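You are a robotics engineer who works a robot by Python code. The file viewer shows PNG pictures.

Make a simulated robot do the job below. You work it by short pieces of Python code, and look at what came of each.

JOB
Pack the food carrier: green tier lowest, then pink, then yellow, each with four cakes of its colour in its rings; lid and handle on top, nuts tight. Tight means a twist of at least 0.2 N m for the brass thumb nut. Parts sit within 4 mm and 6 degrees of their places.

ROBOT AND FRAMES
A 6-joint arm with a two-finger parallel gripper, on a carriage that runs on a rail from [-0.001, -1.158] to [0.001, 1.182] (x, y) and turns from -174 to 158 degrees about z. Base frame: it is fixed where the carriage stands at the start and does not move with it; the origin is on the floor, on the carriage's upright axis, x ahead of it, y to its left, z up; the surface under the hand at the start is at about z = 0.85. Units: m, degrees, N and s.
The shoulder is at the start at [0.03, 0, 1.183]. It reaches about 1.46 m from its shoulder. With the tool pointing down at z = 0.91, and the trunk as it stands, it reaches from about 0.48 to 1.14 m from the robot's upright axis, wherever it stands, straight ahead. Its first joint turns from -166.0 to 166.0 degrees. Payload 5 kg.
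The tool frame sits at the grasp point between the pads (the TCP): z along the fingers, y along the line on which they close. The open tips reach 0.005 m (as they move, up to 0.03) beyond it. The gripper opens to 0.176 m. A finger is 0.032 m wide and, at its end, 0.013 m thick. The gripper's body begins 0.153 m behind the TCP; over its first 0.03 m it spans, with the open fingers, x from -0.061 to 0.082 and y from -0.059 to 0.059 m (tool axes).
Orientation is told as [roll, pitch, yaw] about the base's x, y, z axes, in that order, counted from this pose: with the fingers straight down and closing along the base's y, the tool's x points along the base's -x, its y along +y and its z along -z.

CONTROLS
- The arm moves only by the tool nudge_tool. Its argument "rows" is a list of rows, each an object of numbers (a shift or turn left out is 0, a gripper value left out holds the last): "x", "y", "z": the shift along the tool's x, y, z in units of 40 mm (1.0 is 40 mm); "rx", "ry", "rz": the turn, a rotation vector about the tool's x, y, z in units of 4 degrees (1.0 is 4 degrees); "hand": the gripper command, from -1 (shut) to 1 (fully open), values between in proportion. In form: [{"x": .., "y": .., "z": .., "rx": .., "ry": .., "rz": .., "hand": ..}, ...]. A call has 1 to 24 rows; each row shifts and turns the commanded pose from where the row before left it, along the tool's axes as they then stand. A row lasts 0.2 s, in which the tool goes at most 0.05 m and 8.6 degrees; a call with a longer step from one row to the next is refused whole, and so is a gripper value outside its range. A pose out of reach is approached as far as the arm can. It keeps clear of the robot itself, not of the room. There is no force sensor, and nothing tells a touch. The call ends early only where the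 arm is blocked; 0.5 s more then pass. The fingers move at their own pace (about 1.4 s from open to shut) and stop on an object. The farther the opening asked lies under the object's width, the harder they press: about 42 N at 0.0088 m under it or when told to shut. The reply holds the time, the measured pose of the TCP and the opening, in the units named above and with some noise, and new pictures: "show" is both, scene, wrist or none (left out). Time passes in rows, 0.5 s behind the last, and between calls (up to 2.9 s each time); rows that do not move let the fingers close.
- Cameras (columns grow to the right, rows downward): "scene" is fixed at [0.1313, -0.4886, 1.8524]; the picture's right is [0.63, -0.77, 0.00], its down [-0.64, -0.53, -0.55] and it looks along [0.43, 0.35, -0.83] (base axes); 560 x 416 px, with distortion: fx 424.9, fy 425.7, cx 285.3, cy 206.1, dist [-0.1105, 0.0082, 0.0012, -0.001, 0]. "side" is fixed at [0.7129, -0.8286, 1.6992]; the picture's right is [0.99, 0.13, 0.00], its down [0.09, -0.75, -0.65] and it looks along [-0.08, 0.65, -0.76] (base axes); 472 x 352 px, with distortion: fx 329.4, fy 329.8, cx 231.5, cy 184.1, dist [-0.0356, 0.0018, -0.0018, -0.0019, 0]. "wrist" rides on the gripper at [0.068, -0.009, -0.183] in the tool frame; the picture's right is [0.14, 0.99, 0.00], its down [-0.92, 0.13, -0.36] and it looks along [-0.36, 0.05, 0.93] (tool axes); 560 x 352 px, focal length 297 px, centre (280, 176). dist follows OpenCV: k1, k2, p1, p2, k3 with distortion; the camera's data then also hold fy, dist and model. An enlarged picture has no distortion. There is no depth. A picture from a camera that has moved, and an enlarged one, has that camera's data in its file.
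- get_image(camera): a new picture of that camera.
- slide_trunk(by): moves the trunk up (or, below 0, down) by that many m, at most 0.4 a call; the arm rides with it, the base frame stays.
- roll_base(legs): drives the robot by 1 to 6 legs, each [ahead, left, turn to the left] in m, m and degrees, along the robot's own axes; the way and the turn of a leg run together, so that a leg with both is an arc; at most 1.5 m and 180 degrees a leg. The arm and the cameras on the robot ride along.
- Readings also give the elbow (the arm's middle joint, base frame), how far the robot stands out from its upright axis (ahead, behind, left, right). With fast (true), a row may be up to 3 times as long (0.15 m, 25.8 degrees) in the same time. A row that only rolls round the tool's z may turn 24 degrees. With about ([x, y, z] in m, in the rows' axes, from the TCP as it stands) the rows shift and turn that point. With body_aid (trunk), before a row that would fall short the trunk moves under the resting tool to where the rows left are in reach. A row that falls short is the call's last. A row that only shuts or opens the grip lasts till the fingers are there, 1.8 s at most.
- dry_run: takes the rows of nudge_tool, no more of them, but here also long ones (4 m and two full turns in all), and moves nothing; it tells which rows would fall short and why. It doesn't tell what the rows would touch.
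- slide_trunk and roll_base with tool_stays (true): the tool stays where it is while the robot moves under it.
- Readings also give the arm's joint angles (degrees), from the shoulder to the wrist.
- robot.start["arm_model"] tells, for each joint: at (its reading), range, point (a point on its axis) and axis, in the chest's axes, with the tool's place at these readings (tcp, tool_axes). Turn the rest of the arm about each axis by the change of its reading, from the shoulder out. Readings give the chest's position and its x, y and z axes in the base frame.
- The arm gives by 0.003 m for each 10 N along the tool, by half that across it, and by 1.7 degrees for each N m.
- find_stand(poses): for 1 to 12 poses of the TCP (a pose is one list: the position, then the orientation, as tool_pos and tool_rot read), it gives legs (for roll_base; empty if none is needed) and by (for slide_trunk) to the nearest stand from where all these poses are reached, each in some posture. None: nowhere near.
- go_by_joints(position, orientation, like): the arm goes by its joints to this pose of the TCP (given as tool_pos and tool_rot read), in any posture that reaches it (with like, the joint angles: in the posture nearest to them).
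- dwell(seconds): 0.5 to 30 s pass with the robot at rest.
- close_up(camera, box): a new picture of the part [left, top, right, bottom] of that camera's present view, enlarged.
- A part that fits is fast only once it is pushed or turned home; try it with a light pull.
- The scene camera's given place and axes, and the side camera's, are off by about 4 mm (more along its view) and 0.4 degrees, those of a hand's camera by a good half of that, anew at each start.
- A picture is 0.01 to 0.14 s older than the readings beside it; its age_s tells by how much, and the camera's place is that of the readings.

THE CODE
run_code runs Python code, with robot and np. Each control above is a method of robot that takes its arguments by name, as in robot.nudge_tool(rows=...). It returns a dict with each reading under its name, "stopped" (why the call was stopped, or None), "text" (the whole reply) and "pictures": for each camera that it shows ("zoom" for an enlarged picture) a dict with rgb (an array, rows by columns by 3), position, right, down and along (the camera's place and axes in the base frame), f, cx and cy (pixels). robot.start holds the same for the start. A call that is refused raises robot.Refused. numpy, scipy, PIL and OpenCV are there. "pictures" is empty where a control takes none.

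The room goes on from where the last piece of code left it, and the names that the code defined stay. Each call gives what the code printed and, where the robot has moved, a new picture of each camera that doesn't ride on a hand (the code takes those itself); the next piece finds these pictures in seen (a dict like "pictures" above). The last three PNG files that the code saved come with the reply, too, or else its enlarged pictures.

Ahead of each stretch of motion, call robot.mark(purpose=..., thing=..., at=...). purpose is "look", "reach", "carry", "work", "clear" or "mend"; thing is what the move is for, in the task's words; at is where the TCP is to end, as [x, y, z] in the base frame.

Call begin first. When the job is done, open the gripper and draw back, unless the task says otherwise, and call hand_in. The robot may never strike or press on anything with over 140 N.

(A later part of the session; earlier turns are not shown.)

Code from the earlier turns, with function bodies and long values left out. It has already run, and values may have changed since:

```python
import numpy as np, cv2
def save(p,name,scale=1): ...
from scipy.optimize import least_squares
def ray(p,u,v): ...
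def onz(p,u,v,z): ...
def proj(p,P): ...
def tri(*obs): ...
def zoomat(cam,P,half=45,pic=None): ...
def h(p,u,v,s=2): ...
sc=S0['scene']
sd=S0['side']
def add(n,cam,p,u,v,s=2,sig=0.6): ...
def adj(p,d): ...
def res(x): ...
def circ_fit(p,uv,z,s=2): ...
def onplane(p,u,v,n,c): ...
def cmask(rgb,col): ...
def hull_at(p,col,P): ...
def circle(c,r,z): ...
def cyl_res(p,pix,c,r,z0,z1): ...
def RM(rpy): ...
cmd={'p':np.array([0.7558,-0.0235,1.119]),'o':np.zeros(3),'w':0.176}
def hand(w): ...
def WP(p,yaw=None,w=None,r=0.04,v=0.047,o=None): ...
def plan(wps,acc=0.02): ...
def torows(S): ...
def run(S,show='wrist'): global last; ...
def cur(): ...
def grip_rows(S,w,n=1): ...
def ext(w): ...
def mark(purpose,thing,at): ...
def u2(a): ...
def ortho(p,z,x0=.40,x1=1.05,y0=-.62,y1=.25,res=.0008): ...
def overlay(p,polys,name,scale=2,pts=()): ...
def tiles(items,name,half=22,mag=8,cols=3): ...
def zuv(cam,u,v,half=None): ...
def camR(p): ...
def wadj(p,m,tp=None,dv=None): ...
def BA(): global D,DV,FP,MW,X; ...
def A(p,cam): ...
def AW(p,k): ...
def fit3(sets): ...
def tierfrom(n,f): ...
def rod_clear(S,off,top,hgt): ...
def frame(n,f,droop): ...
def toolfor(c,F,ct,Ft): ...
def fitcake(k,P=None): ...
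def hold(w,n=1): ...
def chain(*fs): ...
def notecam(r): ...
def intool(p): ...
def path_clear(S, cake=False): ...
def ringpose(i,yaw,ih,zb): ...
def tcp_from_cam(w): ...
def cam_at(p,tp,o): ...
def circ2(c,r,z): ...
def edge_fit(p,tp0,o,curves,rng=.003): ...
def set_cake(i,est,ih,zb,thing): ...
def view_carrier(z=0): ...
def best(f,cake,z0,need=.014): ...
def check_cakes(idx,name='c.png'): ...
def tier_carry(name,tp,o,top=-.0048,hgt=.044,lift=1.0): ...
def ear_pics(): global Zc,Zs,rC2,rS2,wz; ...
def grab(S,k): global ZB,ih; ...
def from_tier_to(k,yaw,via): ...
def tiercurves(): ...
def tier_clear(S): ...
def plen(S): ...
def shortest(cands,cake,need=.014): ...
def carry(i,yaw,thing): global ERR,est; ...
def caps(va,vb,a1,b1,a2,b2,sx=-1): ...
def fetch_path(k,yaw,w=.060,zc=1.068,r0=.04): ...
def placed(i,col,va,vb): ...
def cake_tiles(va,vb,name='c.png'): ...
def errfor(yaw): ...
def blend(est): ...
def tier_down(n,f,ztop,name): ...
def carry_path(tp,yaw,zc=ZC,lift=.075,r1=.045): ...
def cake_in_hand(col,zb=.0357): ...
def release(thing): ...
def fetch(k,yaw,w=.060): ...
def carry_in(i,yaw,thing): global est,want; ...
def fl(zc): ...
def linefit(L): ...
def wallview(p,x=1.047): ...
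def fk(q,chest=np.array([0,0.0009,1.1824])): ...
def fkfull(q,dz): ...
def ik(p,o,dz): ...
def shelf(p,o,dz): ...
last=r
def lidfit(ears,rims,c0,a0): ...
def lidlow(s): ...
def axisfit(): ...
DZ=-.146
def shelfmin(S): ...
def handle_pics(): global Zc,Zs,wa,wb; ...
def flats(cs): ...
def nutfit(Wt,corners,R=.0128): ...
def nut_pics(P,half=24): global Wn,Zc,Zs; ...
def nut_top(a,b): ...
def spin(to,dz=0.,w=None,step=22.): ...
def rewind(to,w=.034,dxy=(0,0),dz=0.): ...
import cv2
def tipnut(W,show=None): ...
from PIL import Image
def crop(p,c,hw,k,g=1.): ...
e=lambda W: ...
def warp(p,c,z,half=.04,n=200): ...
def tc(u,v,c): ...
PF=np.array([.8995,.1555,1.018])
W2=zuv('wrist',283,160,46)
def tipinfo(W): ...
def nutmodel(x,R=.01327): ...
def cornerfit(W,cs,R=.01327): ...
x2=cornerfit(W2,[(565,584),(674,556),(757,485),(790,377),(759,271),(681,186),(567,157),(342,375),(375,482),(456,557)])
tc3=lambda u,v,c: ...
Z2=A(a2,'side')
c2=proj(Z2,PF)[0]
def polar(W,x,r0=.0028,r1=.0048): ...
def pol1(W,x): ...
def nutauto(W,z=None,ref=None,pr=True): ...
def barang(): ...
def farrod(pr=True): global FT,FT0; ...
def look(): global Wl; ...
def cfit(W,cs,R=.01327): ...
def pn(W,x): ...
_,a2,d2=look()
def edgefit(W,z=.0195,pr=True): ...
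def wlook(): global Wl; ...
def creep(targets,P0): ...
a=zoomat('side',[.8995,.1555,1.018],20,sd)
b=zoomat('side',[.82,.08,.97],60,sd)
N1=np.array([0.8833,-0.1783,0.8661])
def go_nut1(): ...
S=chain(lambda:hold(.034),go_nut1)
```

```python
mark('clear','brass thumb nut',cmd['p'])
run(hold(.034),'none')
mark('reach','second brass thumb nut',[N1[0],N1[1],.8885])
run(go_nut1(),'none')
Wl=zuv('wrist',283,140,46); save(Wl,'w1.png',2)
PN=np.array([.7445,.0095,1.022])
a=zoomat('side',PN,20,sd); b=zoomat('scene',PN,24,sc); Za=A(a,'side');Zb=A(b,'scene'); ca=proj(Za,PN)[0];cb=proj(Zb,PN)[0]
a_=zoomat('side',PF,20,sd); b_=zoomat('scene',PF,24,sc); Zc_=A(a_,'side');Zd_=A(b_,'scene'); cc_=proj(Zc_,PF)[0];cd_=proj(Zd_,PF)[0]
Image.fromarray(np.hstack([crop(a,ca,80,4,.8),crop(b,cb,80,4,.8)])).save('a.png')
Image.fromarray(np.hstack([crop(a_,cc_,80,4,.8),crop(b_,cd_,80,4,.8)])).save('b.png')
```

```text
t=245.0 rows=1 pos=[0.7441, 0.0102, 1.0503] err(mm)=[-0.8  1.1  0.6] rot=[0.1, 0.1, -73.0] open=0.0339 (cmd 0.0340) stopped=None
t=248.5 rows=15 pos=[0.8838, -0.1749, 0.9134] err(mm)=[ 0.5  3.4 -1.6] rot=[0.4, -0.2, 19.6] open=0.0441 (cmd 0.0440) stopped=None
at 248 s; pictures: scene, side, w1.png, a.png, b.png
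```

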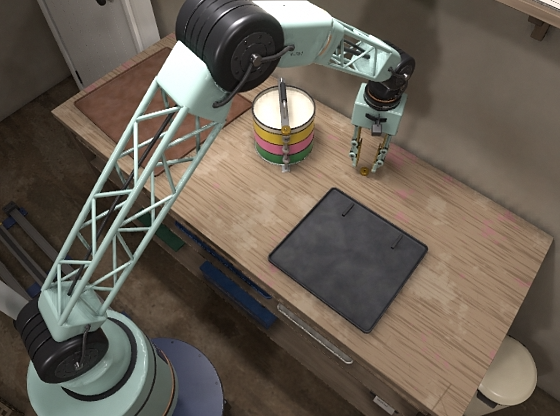

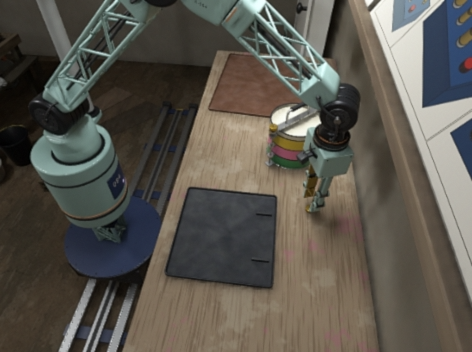

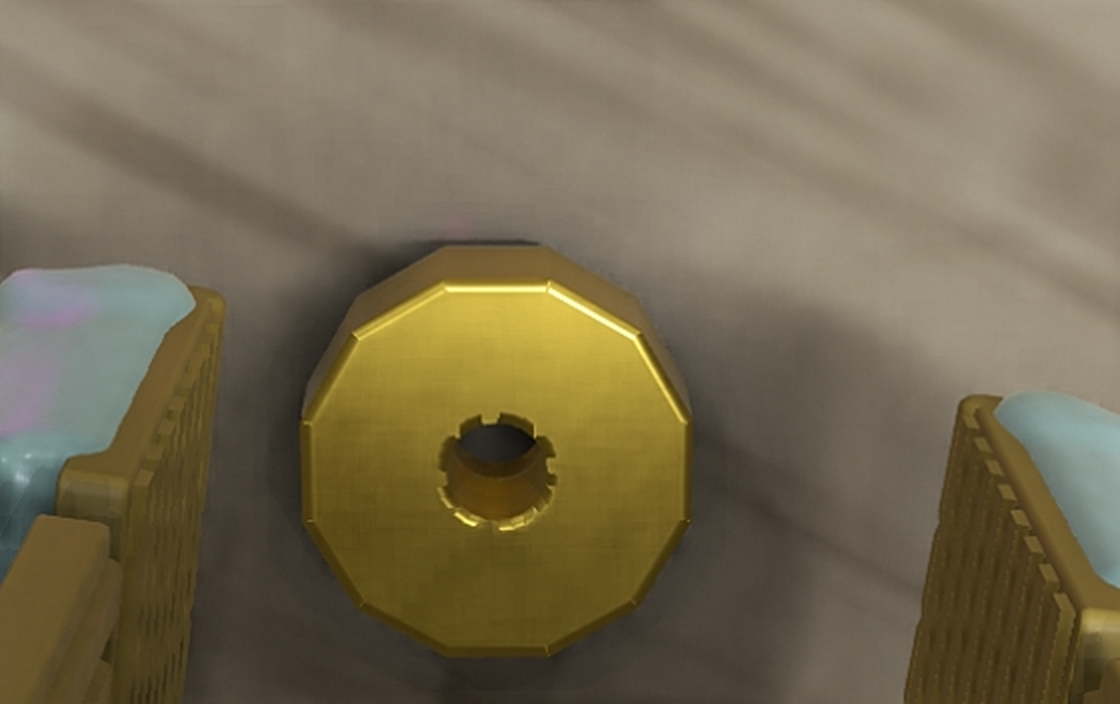

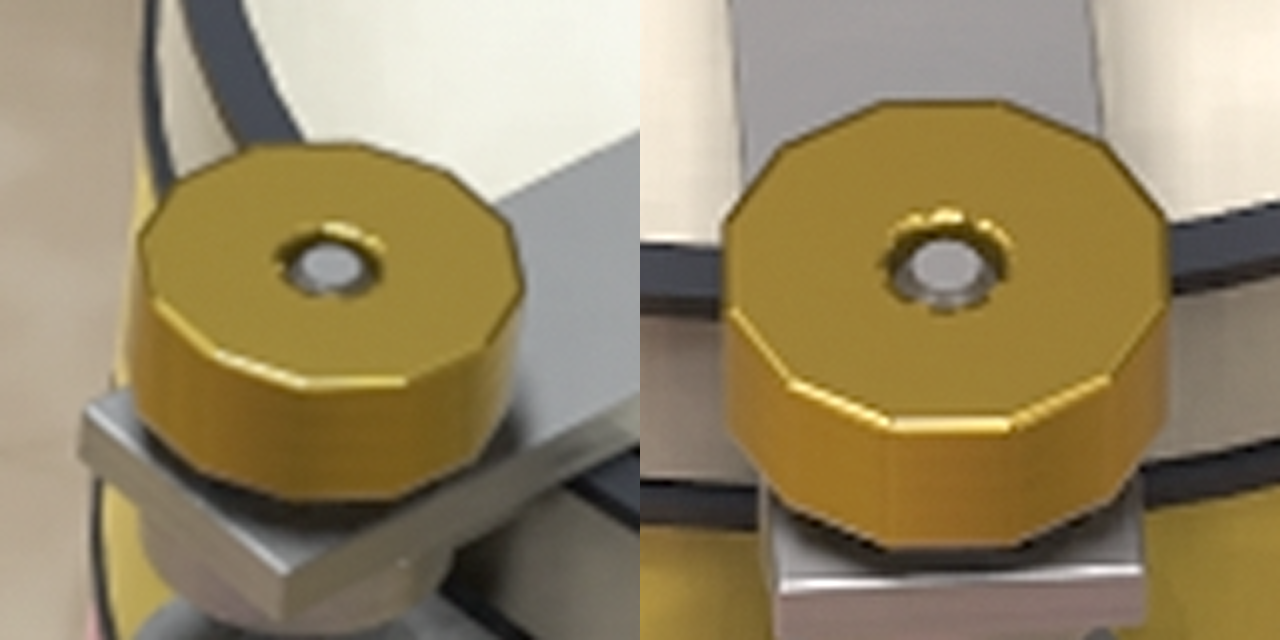

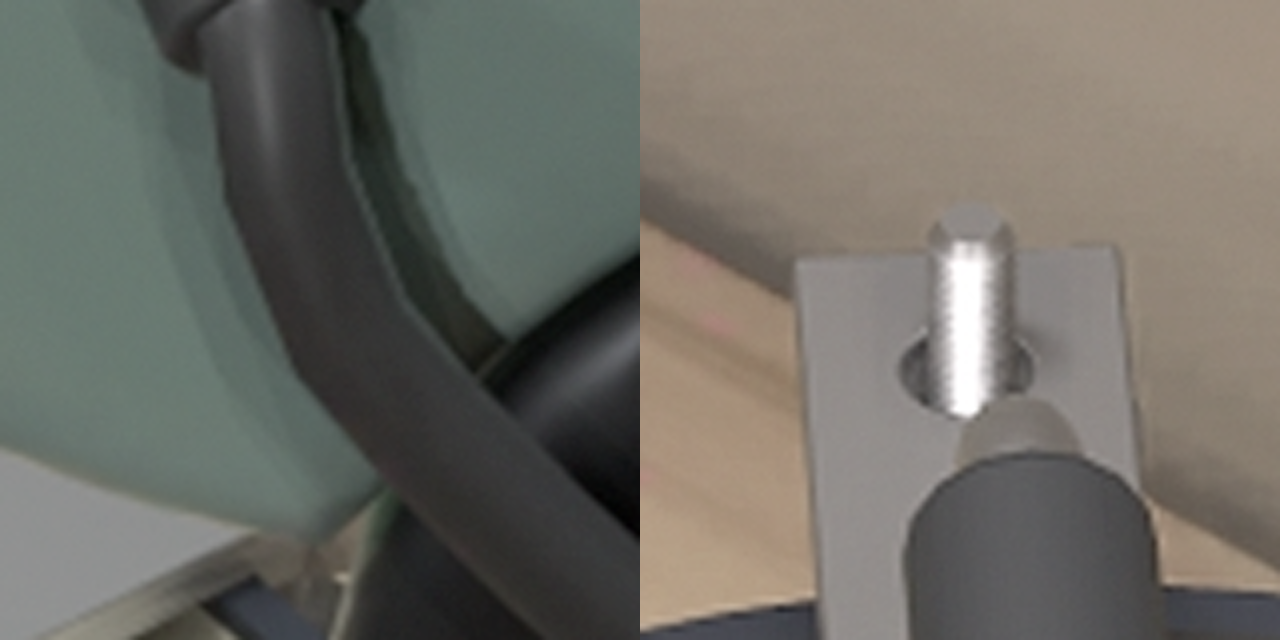

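```python
def h1(Z,uv): return h(Z,uv[0]*2,uv[1]*2)
print('near tip',tri(h1(Za,tc(331,266,ca)),h1(Zb,tc(946-640,264,cb))))
print('far tip',tri(h1(Z2,tc3(977-636,261,c2)),h1(Zd_,tc(970-640,220,cd_))))
print('bar corner near',tri(h1(Za,tc(286,572,ca)),h1(Zb,tc(1143-640,567,cb))))
def cfit(W,cs,R=.01327,z0=.02):
    Wt=intool(W); cs=np.array(cs,float); P=onz(Wt,*(cs.mean(0)/2),z0)
    def f(x):
        uv=proj(Wt,nutmodel(x,R)[:12])*2+.5
        D=cs[:,None]-uv[None]; k=np.linalg.norm(D,axis=2).argmin(1); return D[np.arange(len(cs)),k].ravel()
    best=min((least_squares(f,[P[0],P[1],z0,a],x_scale=[.001,.001,.001,3]) for a in (0,10,20)),key=lambda s:s.cost)
    print(np.round(best.x[:3]*1000,2),round(best.x[3]%30,1),round(best.fun.std(),2)); return best.x
xn=cfit(Wl,[(443,281),(550,280),(641,332),(693,421),(692,523),(637,607),(549,657),(447,658),(359,608),(303,524),(301,420),(352,333)],z0=.046)
im=np.vstack([pn(W2,x2),pn(Wl,xn)])
Image.fromarray(cv2.resize(im,None,fx=3,fy=3,interpolation=cv2.INTER_CUBIC)).save('a.png')
```

```text
near tip (array([0.7445, 0.0111, 1.0258]), [0.1, 0.1])
far tip (array([0.9002, 0.1556, 1.0254]), [0.3, 0.3])
bar corner near (array([ 0.7435, -0.0047,  1.0118]), [0.1, 0.1])
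[ 1.4  -2.87 45.27] 7.0 0.83
at 248 s; pictures: a.png
```

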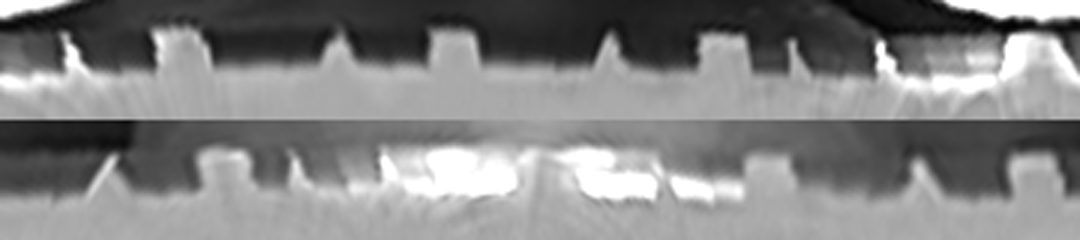

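```python
RN=np.array([0.7445,0.0111,1.0258]); RF=np.array([0.9002,0.1556,1.0254])
S=plan([WP([0.8837,-0.1800,.899],35.5,.040,r=.01,v=.03),WP([0.8837,-0.1797,.8890],35.5,.040,v=.005)])
print(np.round(S,4))
run(S,'none')
Wl=zuv('wrist',283,160,46); save(Wl,'w1.png',2); edgefit(Wl,z=.020)
```

```text
[[ 0.8833 -0.1783  0.915   0.      0.     19.5     0.044 ]
 [ 0.8834 -0.1785  0.9128  0.      0.     21.6762  0.0435]
 [ 0.8835 -0.179   0.9082  0.      0.     26.3339  0.0423]
 [ 0.8836 -0.1795  0.9033  0.      0.     31.2254  0.0411]
 [ 0.8837 -0.1799  0.8966  0.      0.     35.1439  0.0401]
 [ 0.8837 -0.1797  0.889   0.      0.     35.5     0.04  ]]
t=250.1 rows=5 pos=[0.8823, -0.1776, 0.8871] err(mm)=[-1.4  2.1 -1.9] rot=[0.3, 0.0, 35.8] open=0.0404 (cmd 0.0400) stopped=None
edge fit [-0.19  0.5  23.19 20.24] score 1.03
at 250 s; pictures: scene, side, w1.png
```

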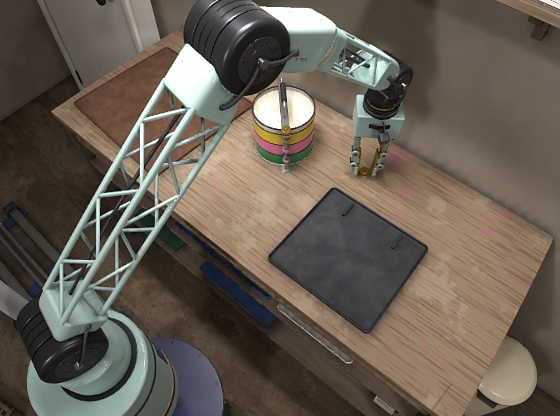

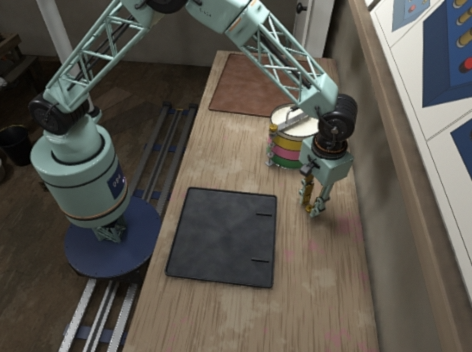

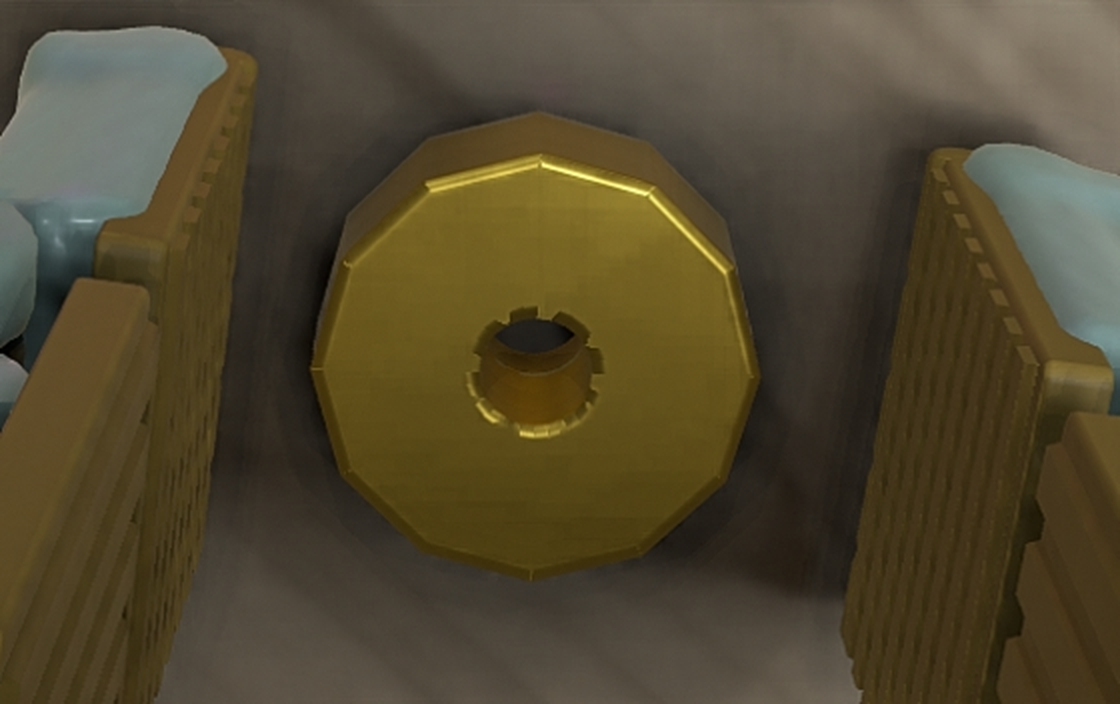

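```python
xn=cfit(Wl,[(541,155),(654,185),(735,267),(760,377),(726,481),(640,556),(532,581),(425,550),(343,475),(312,369),(343,262),(426,181)])
run(hold(0.),'none')
Wl=zuv('wrist',283,160,46); save(Wl,'w1.png',2); edgefit(Wl,z=.020)
def go_far():
    return plan([WP([0.8845,-0.177,.93],36,r=.03,v=.03),WP([0.925,-0.04,1.045],45,r=.08,v=.045),WP([0.945,0.105,1.068],58,r=.04,v=.035),WP([RF[0]+.006,RF[1]-.006,1.071],60,r=.008,v=.02),WP([RF[0],RF[1],1.066],60,v=.005)])
S=go_far(); print(len(S))
for s in S: print(np.round(s,4),np.round(shelf(s[:3],s[3:6],DZ),3))
print(robot.dry_run(rows=torows(S)[:24])['text'])
```

```text
[ 0.42 -0.15 19.69] 23.1 0.98
t=250.9 rows=1 pos=[0.8824, -0.1776, 0.8871] err(mm)=[-1.3  2.1 -1.9] rot=[0.3, 0.0, 35.8] open=0.0253 (cmd 0.0000) stopped=None
edge fit [ 1.15  1.16 21.44 18.62] score 1.51
16
[ 0.8837 -0.1797  0.889   0.      0.     35.5     0.    ] [0.181 0.279]
[ 0.884  -0.1788  0.9017  0.      0.     35.6556  0.    ] [0.175 0.266]
[ 0.8865 -0.1704  0.9301  0.      0.     36.3893  0.    ] [0.159 0.238]
[ 0.8945 -0.1431  0.9585  0.      0.     38.2286  0.    ] [0.141 0.21 ]
[ 0.9039 -0.1113  0.9851  0.      0.     40.3152  0.    ] [0.122 0.183]
[ 0.9131 -0.0792  1.0107  0.      0.     42.4721  0.    ] [0.103 0.157]
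[ 0.9211 -0.046   1.0308  0.      0.     44.9242  0.    ] [0.087 0.137]
[ 0.9278 -0.0124  1.0452  0.      0.     47.6205  0.    ] [0.076 0.123]
[ 0.9333  0.0209  1.0544  0.      0.     50.4658  0.    ] [0.069 0.114]
[ 0.9379  0.0533  1.0598  0.      0.     53.3653  0.    ] [0.065 0.108]
[ 0.9407  0.0847  1.0647  0.      0.     56.1174  0.    ] [0.062 0.103]
[ 0.9358  0.1104  1.068   0.      0.     58.0464  0.    ] [0.061 0.1  ]
[ 0.9248  0.1282  1.0696  0.      0.     59.0398  0.    ] [0.061 0.098]
[ 0.9124  0.1424  1.0705  0.      0.     59.6783  0.    ] [0.062 0.097]
[ 0.9037  0.1521  1.0686  0.      0.     59.9843  0.    ] [0.066 0.099]
[ 0.9002  0.1556  1.066   0.      0.     60.      0.    ] [0.068 0.102]
every row is in reach
at 251 s; pictures: scene, side, w1.png
```

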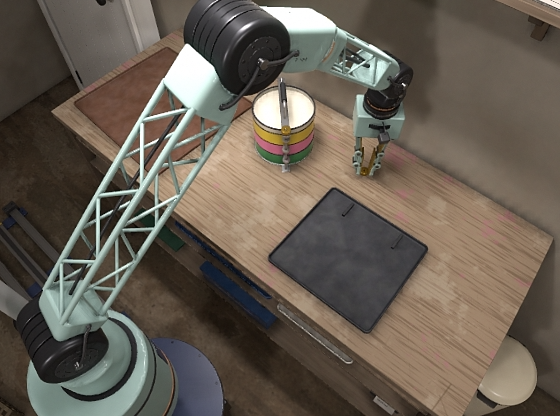

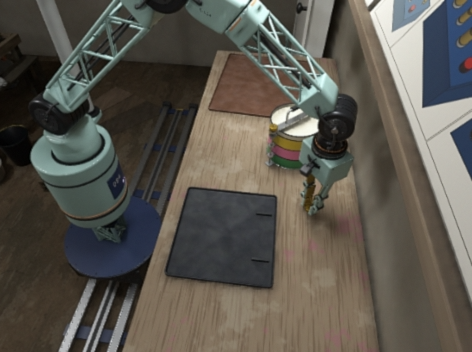

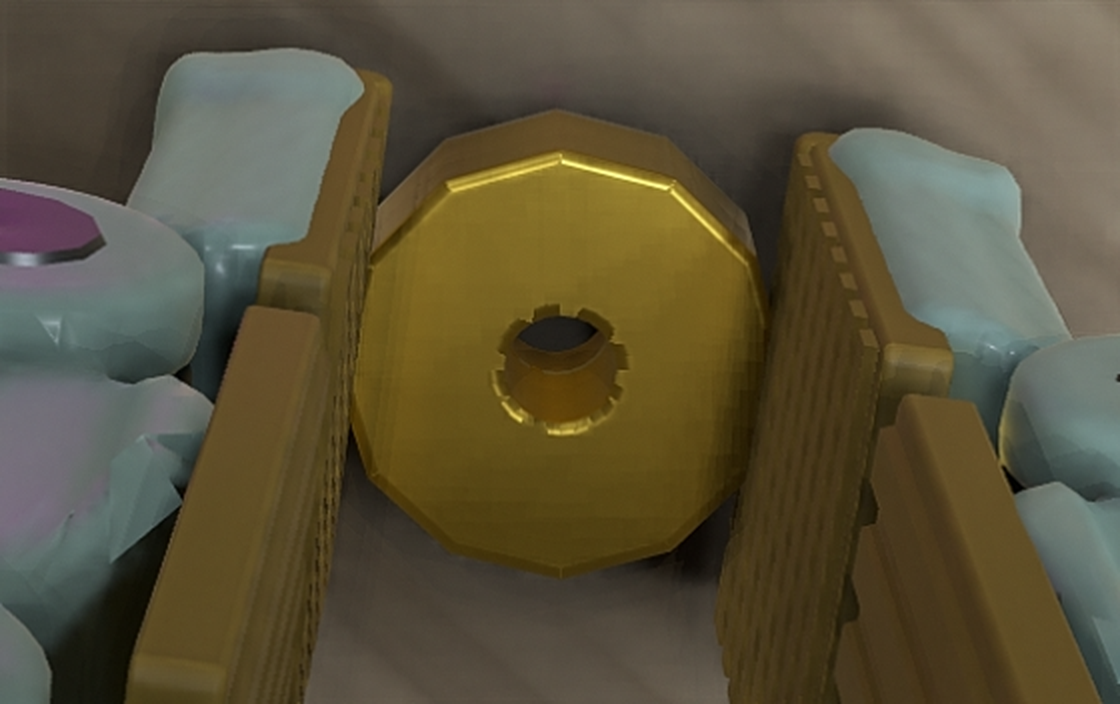

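```python
T0=RF[:2]+[.00035,.0006]
def go_far():
    return plan([WP([0.8845,-0.177,.93],36,r=.03,v=.03),WP([0.925,-0.04,1.042],45,r=.08,v=.045),WP([0.943,0.107,1.063],58,r=.04,v=.035),WP([T0[0]+.006,T0[1]-.006,1.0675],60,r=.008,v=.02),WP([T0[0],T0[1],1.0645],60,v=.004)])
S=go_far(); print(shelfmin(S))
mark('carry','second brass thumb nut',[T0[0],T0[1],1.053])
run(S,'none')
def two(P,fn='a.png'):
    global Za,Zb,ca,cb
    a=zoomat('side',P,20,sd); b=zoomat('scene',P,24,sc); Za=A(a,'side');Zb=A(b,'scene'); ca=proj(Za,P)[0];cb=proj(Zb,P)[0]
    Image.fromarray(np.hstack([crop(a,ca,80,4,.7),crop(b,cb,80,4,.7)])).save(fn)
two(np.array([RF[0],RF[1],1.032]))
Wl=zuv('wrist',283,140,60); save(Wl,'w1.png',2)
```

```text
[0.064 0.101]
t=254.2 rows=15 pos=[0.8994, 0.1573, 1.0629] err(mm)=[-1.1  1.1 -1.6] rot=[0.0, -0.3, 59.8] open=0.0253 (cmd 0.0000) stopped=None
at 254 s; pictures: scene, side, a.png, w1.png
```

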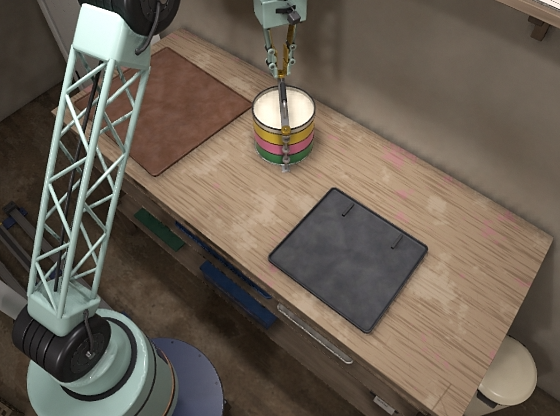

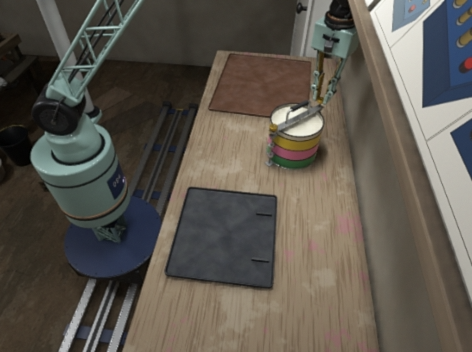

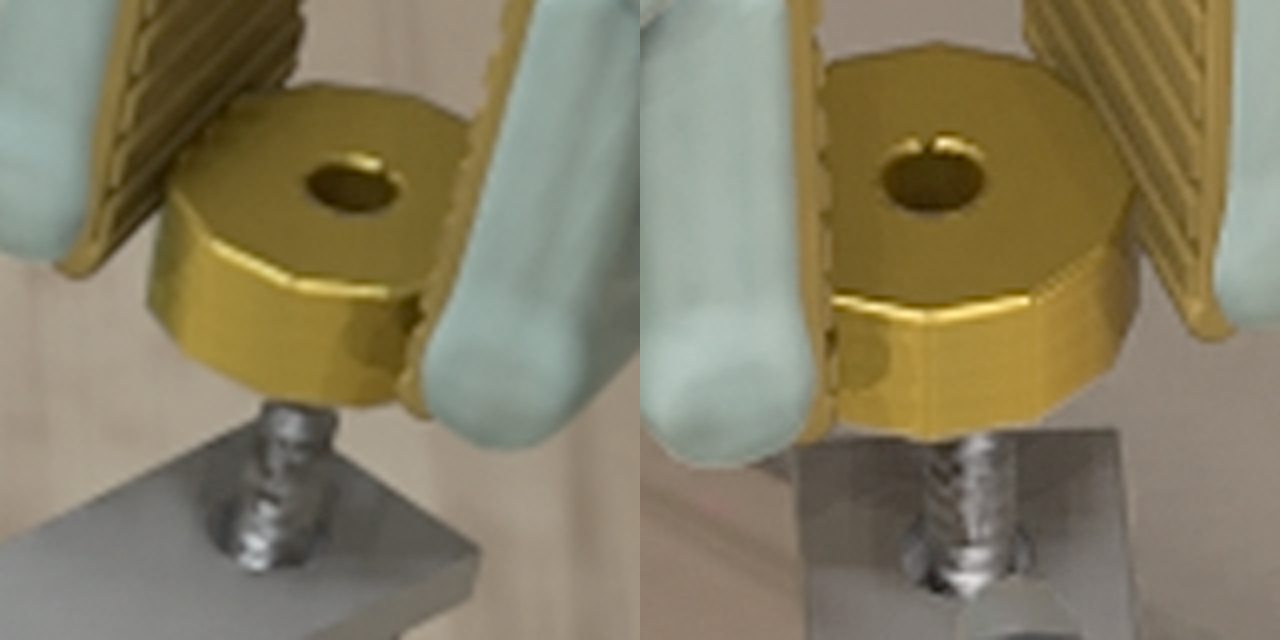

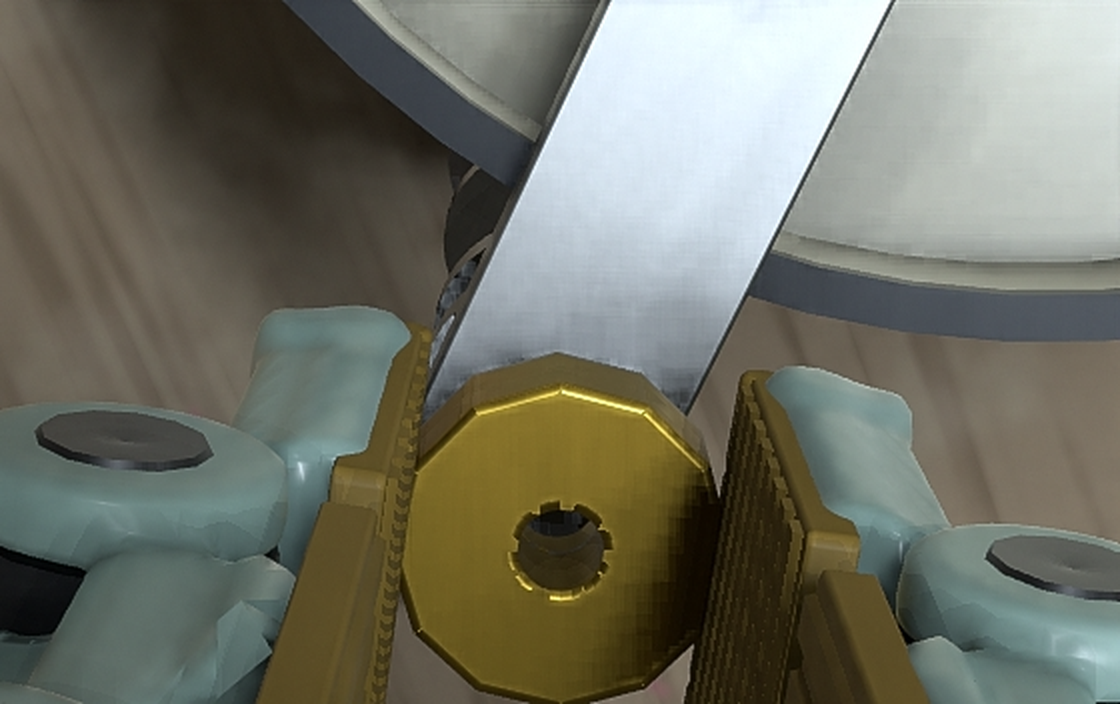

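```python
Pn,e=tri(h1(Za,tc(353,186,ca)),h1(Zb,tc(934-640,177,cb))); print(Pn,e,'offset mm',np.round((Pn-RF)*1000,2))
# lateral check against the visible shank in each camera
for Z,c,o,pt in [(Za,ca,0,(297,425)),(Zb,cb,640,(971,460))]:
    u,v=tc(pt[0]-o,pt[1],c); oo,dd=ray(Z,u,v); n=np.cross(dd,[0,0,1]); n/=np.linalg.norm(n); print('normal',np.round(n,2),'RF off shank',round((RF-oo)@n*1000,2),'nut off shank',round((Pn-oo)@n*1000,2))
```

```text
[0.9004 0.1583 1.0422] [0.1, 0.1] offset mm [ 0.2   2.72 16.78]
normal [ 0.98 -0.19  0.  ] RF off shank 0.11 nut off shank -0.21
normal [ 0.64 -0.77  0.  ] RF off shank -0.31 nut off shank -2.28
at 254 s; pictures: none, as the robot has not moved
```

```python
p=cmd['p']+[-.0001,-.0028,-.002]
run(plan([WP(p,60,v=.002)]),'none')
two(np.array([RF[0],RF[1],1.032]))
```

```text
t=254.9 rows=2 pos=[0.9013, 0.1561, 1.0613] err(mm)=[ 0.9  2.7 -1.2] rot=[0.3, -0.3, 59.8] open=0.0253 (cmd 0.0000) stopped=None
at 255 s; pictures: scene, side, a.png
```

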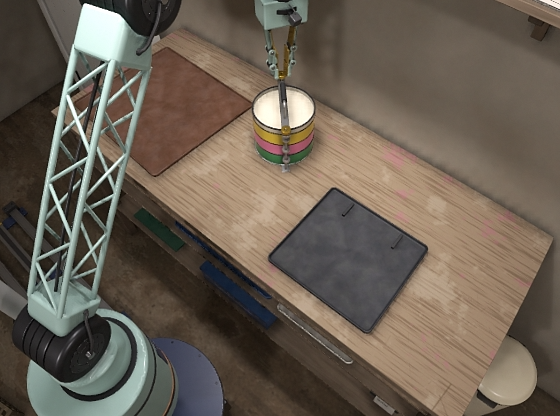

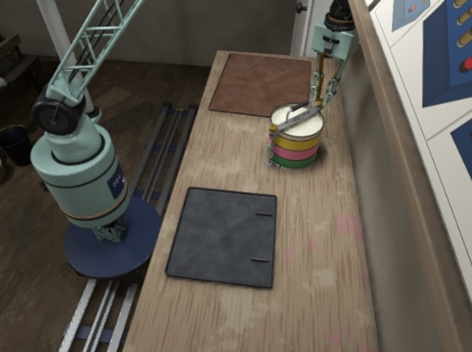

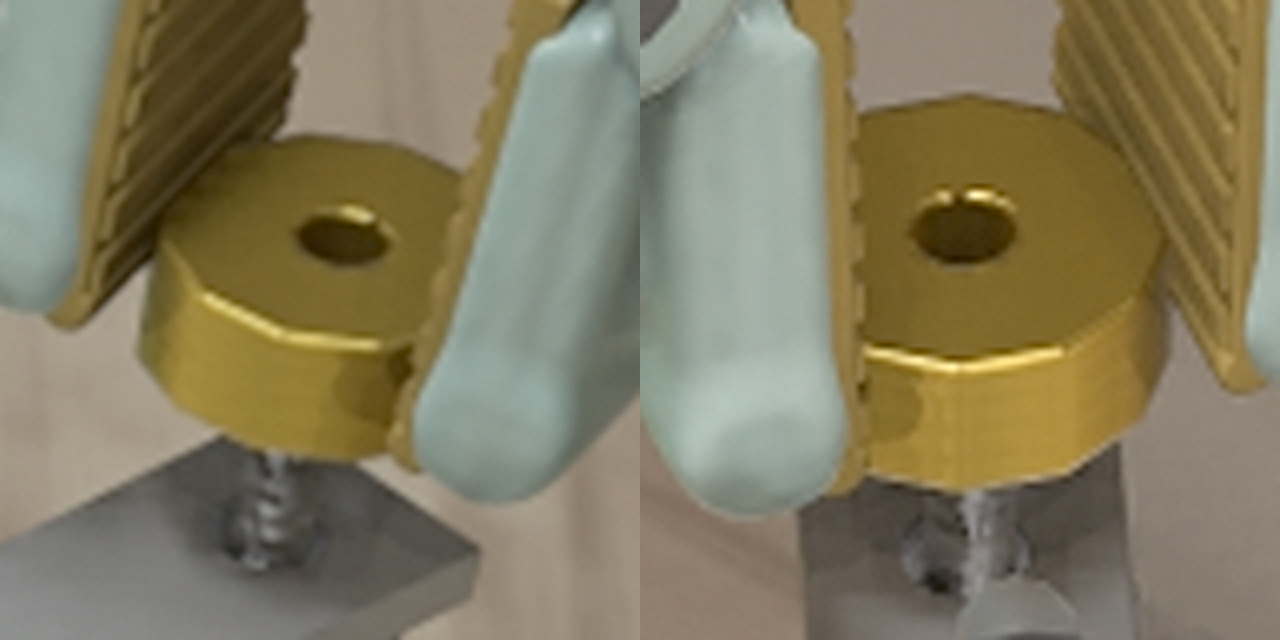

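```python
Pn,e=tri(h1(Za,tc(344,238,ca)),h1(Zb,tc(965-640,229,cb))); print(Pn,e,'offset mm',np.round((Pn-RF)*1000,2)); print(cmd)
```

```text
[0.9001 0.1555 1.0396] [0.1, 0.1] offset mm [-0.06 -0.09 14.2 ]
{'p': array([0.9004, 0.1534, 1.0625]), 'o': array([ 0.,  0., 60.]), 'w': np.float64(0.0)}
at 255 s; pictures: none, as the robot has not moved
```

```python
p=cmd['p']+[0,.0008,-.0102]
run(plan([WP(p,60,v=.003)]),'none')
two(np.array([RF[0],RF[1],1.024]))
Wl=zuv('wrist',283,160,46); save(Wl,'w1.png',2); edgefit(Wl)
```

```text
t=255.9 rows=4 pos=[0.9006, 0.1552, 1.0528] err(mm)=[0.1 1.  0.5] rot=[0.4, -0.2, 59.8] open=0.025 (cmd 0.0000) stopped=None
edge fit [ 0.98  1.12 22.   19.26] score 1.88
at 256 s; pictures: scene, side, a.png, w1.png
```

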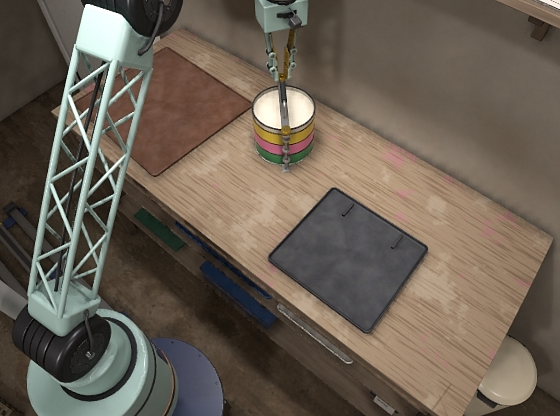

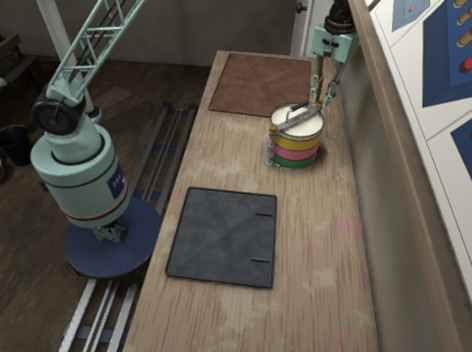

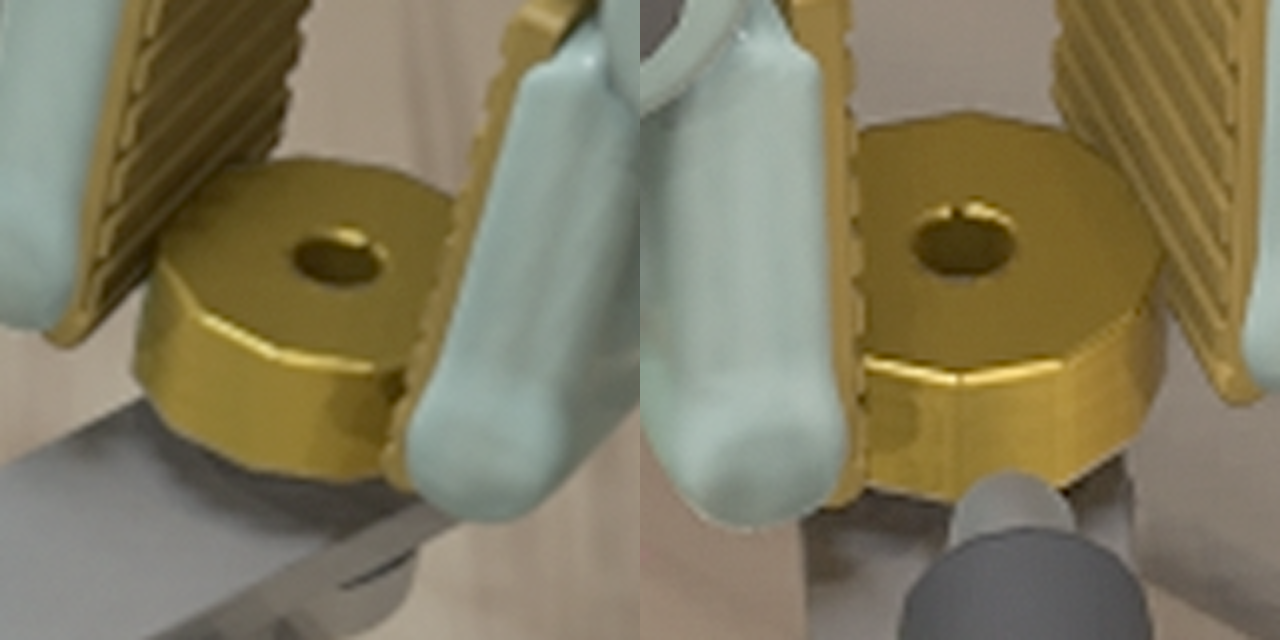

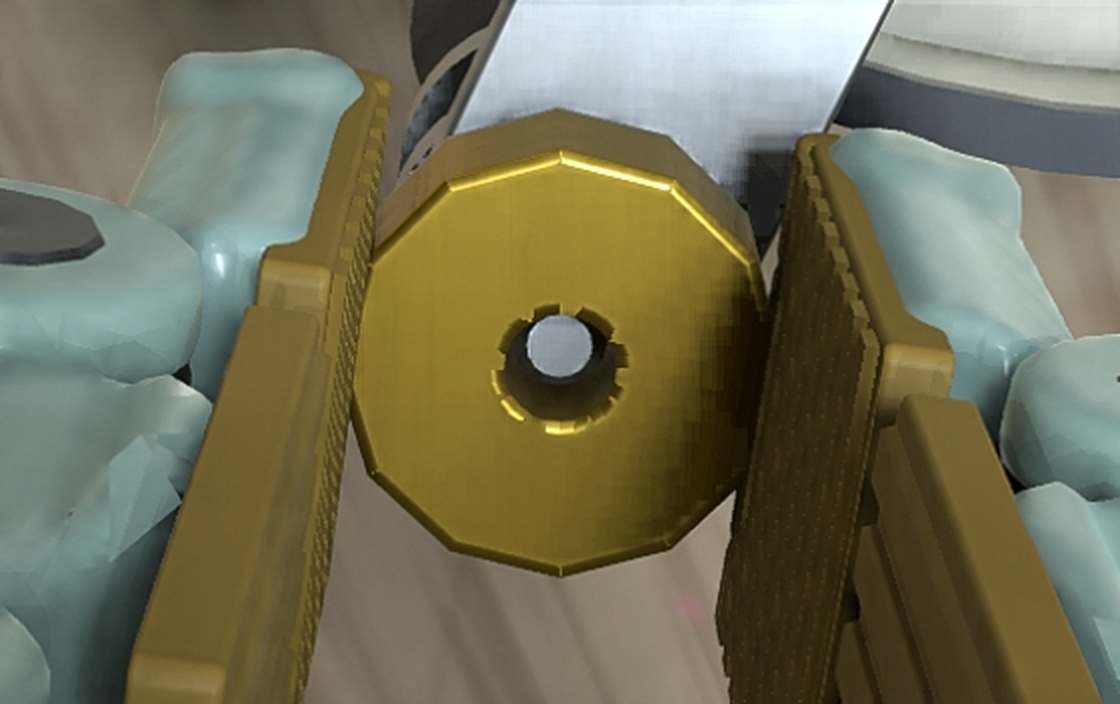

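```python
Pn,e=tri(h1(Za,tc(338,260,ca)),h1(Zb,tc(964-640,244,cb))); print(Pn,e,'offset mm',np.round((Pn-RF)*1000,2))
xn=cfit(Wl,[(561,150),(676,181),(757,262),(673,548),(562,577),(449,551),(371,474),(370,265),(446,181)])
def depth(W,xy,z,t):
    o,dd=ray(intool(W),t[0]/2-.25,t[1]/2-.25); s=np.dot(xy-o[:2],dd[:2])/np.dot(dd[:2],dd[:2]); T=o+s*dd; return round((T[2]-z)*1000,2),np.round((T[:2]-xy)*1000,2)
print(depth(Wl,xn[:2],xn[2],(559,345))); print(last['text'])
```

```text
[0.9003 0.1558 1.0299] [0.2, 0.2] offset mm [0.12 0.21 4.46]
[ 0.64  1.34 20.24] 21.9 1.64
(np.float64(4.63), array([-0.02, -0.13]))
clock: 255.9
tool_pos: [0.9006, 0.1552, 1.0528]
tool_rot: [0.4, -0.2, 59.8]
opening: 0.025
joint angles: [-9.9, 37.6, 0.0, 74.8, 0.4, 67.7, -50.1]
elbow: [0.4556, 0.0747, 1.521]
joints allow a turn about the tool's z of: [220.0, -120.0]
trunk travel left (down, up): [-0.002, 0.348]
robot x, y, heading: [-0.007, 0.0004, 0.0]
stands out: [0.972, 0.247, 1.412, 1.388]
chest position: [0.0008, -0.0005, 1.0369]
chest axes: [[1.0, 0.0006, 0.0], [-0.0006, 1.0, 0.0001], [0.0, -0.0001, 1.0]]
at 256 s; pictures: none, as the robot has not moved
```

```python
mark('work','second brass thumb nut',[cmd['p'][0],cmd['p'][1],cmd['p'][2]-.001])
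S=spin(-153,dz=-.001); print(shelfmin(S))
run(S,'none')
Wl=zuv('wrist',283,160,46); save(Wl,'w1.png',2); edgefit(Wl); nutauto(Wl); print(last['text'])
```

```text
[0.078 0.116]
t=259.0 rows=11 pos=[0.899, 0.1547, 1.0518] err(mm)=[-1.4  0.5  0.5] rot=[-0.3, 0.0, -152.8] open=0.025 (cmd 0.0000) stopped=None
edge fit [ 1.14  1.08 22.28 18.73] score 2.19
nut xy tool mm [0.76 1.12] angle in hand -150.1 corr 0.88 tip depth 3.57
clock: 259.0
tool_pos: [0.899, 0.1547, 1.0518]
tool_rot: [-0.3, 0.0, -152.8]
opening: 0.025
joint angles: [-10.0, 37.6, 0.0, 74.9, 0.2, 67.6, 162.8]
elbow: [0.456, 0.0753, 1.5232]
joints allow a turn about the tool's z of: [10.0, -330.0]
trunk travel left (down, up): [-0.002, 0.348]
robot x, y, heading: [-0.007, 0.0005, 0.1]
stands out: [0.979, 0.247, 1.412, 1.388]
chest position: [0.0007, -0.0006, 1.0369]
chest axes: [[1.0, 0.0009, 0.0001], [-0.0009, 1.0, 0.0002], [-0.0001, -0.0002, 1.0]]
at 259 s; pictures: scene, side, w1.png
```

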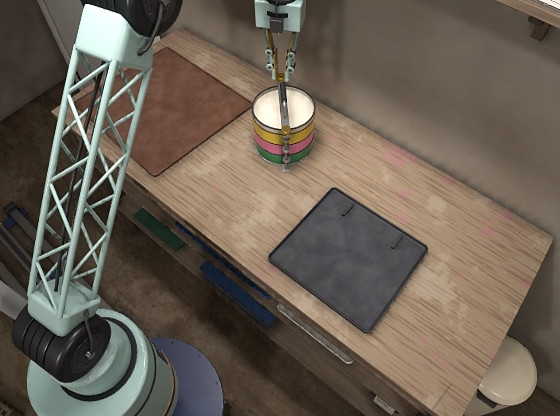

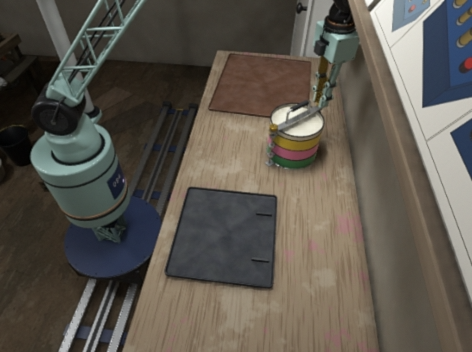

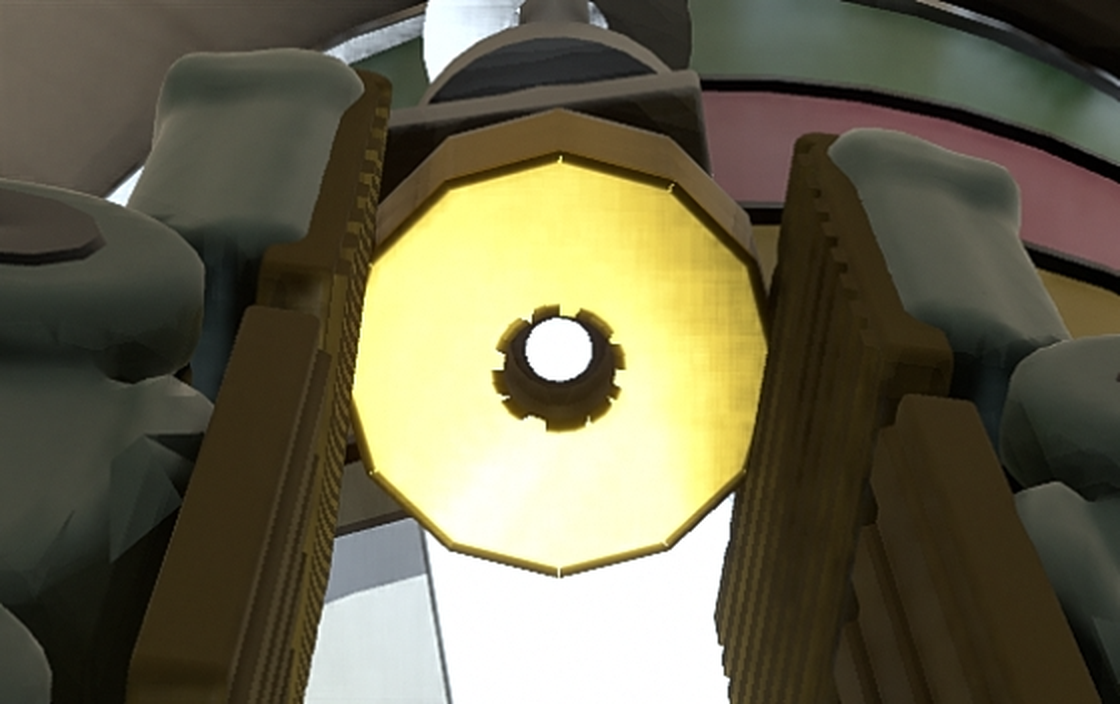

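```python
mark('work','second brass thumb nut',[cmd['p'][0],cmd['p'][1],cmd['p'][2]-.0015])
run(rewind(162,dz=-.001),'none')
Wl=zuv('wrist',283,160,46); save(Wl,'w0.png',2); x=edgefit(Wl); xy,an,dp=nutauto(Wl)
if 3.0<dp<4.6 and np.hypot(xy[0]+.0002,xy[1]-.0012)<.0018:
    run(chain(lambda:hold(.0235),lambda:spin(-153,dz=-.0005)),'none')
    Wl=zuv('wrist',283,160,46); save(Wl,'w1.png',2); edgefit(Wl); nutauto(Wl)
```

```text
t=263.6 rows=16 pos=[0.8995, 0.155, 1.0488] err(mm)=[-1.   0.8 -1.5] rot=[0.1, -0.1, 162.3] open=0.034 (cmd 0.0340) stopped=None
edge fit [-1.21  1.3   7.2  21.42] score 2.08
nut xy tool mm [-1.05  1.29] angle in hand 165.2 corr 0.87 tip depth 3.64
t=268.2 rows=17 pos=[0.899, 0.1557, 1.0487] err(mm)=[-1.4  1.5 -1.1] rot=[-0.4, -0.1, -152.8] open=0.0253 (cmd 0.0235) stopped=None
edge fit [-1.67  1.32  6.86 21.72] score 2.21
nut xy tool mm [-0.73  1.22] angle in hand 164.9 corr 0.89 tip depth 2.85
at 268 s; pictures: scene, side, w0.png, w1.png
```

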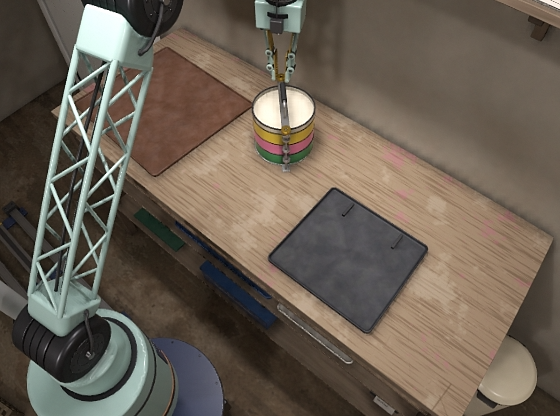

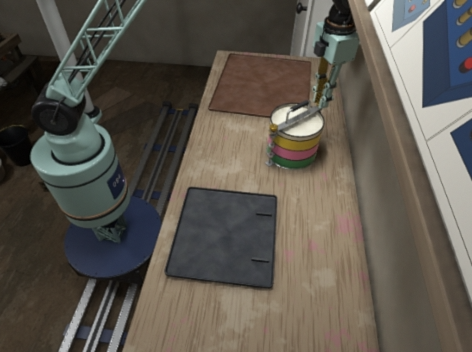

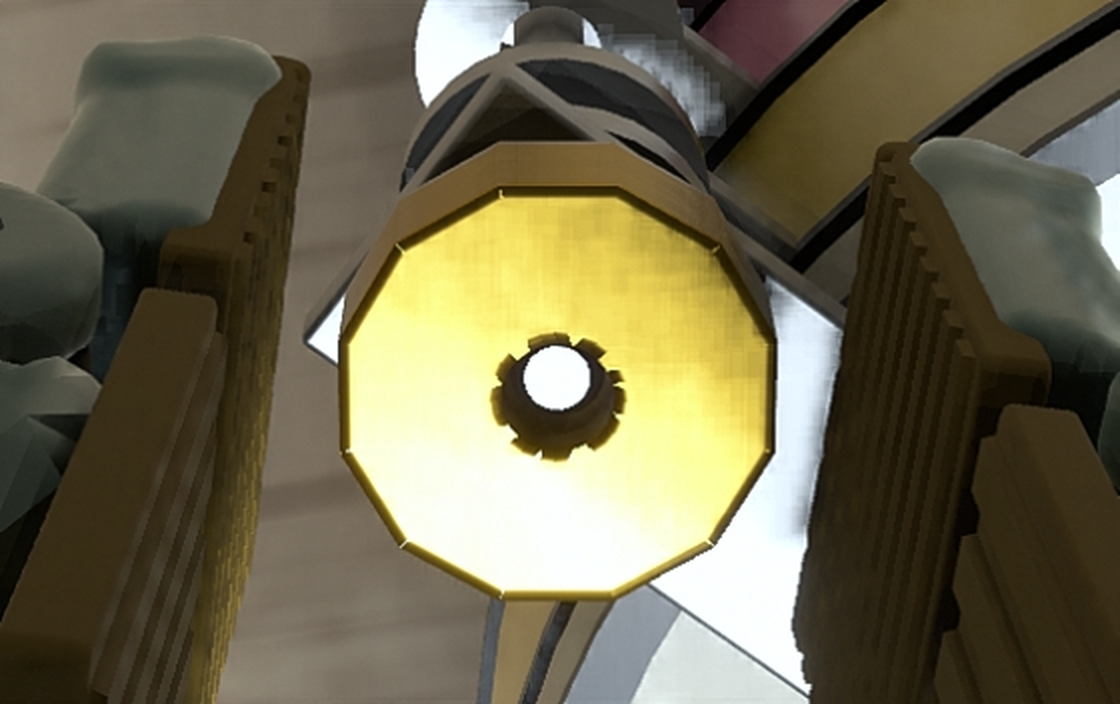

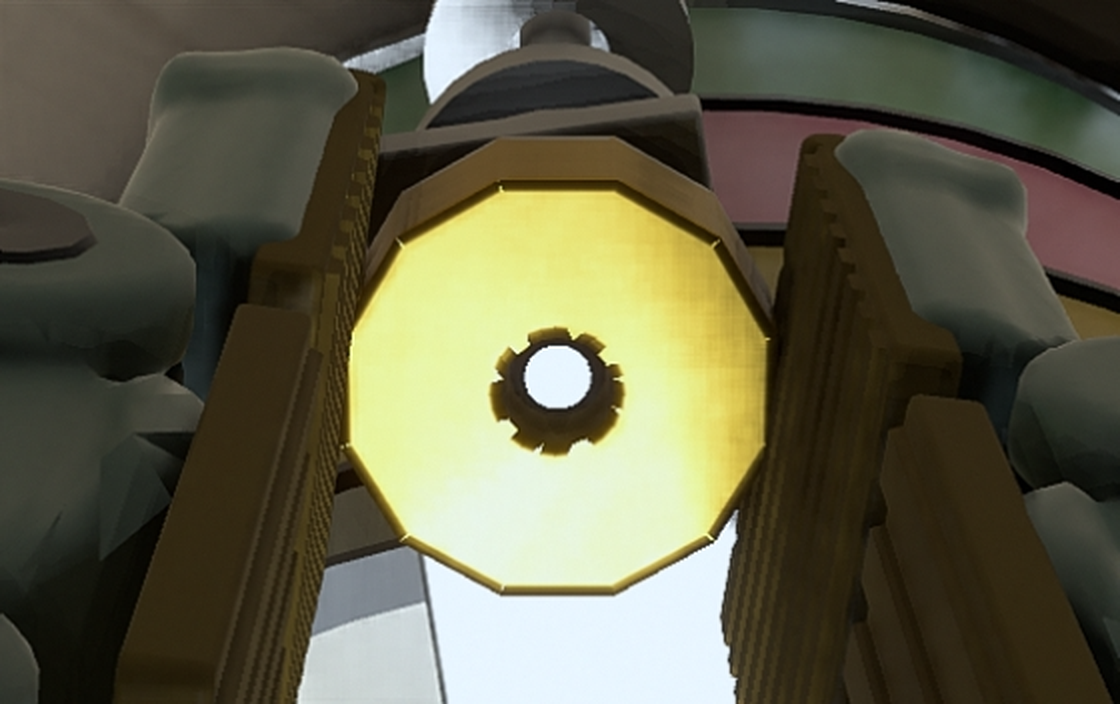

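```python
mark('work','second brass thumb nut',[cmd['p'][0],cmd['p'][1],cmd['p'][2]-.0005])
run(rewind(162,dxy=(.0002,0)),'none')
run(chain(lambda:hold(.0238),lambda:spin(-153,dz=-.0005)),'none')
Wl=zuv('wrist',283,160,46); save(Wl,'w1.png',2); edgefit(Wl); nutauto(Wl)
two(np.array([RF[0],RF[1],1.015]))
```

```text
t=273.3 rows=16 pos=[0.9001, 0.1556, 1.049] err(mm)=[-0.5  1.4 -0.8] rot=[0.0, -0.1, 162.2] open=0.0338 (cmd 0.0340) stopped=None
t=278.4 rows=17 pos=[0.9008, 0.1554, 1.0485] err(mm)=[ 0.2  1.2 -0.8] rot=[-0.2, 0.0, -153.1] open=0.0251 (cmd 0.0238) stopped=None
edge fit [-0.94  1.29 22.75 22.16] score 1.98
nut xy tool mm [-0.6  1.2] angle in hand 120.2 corr 0.86 tip depth 2.08
at 278 s; pictures: scene, side, w1.png, a.png
```

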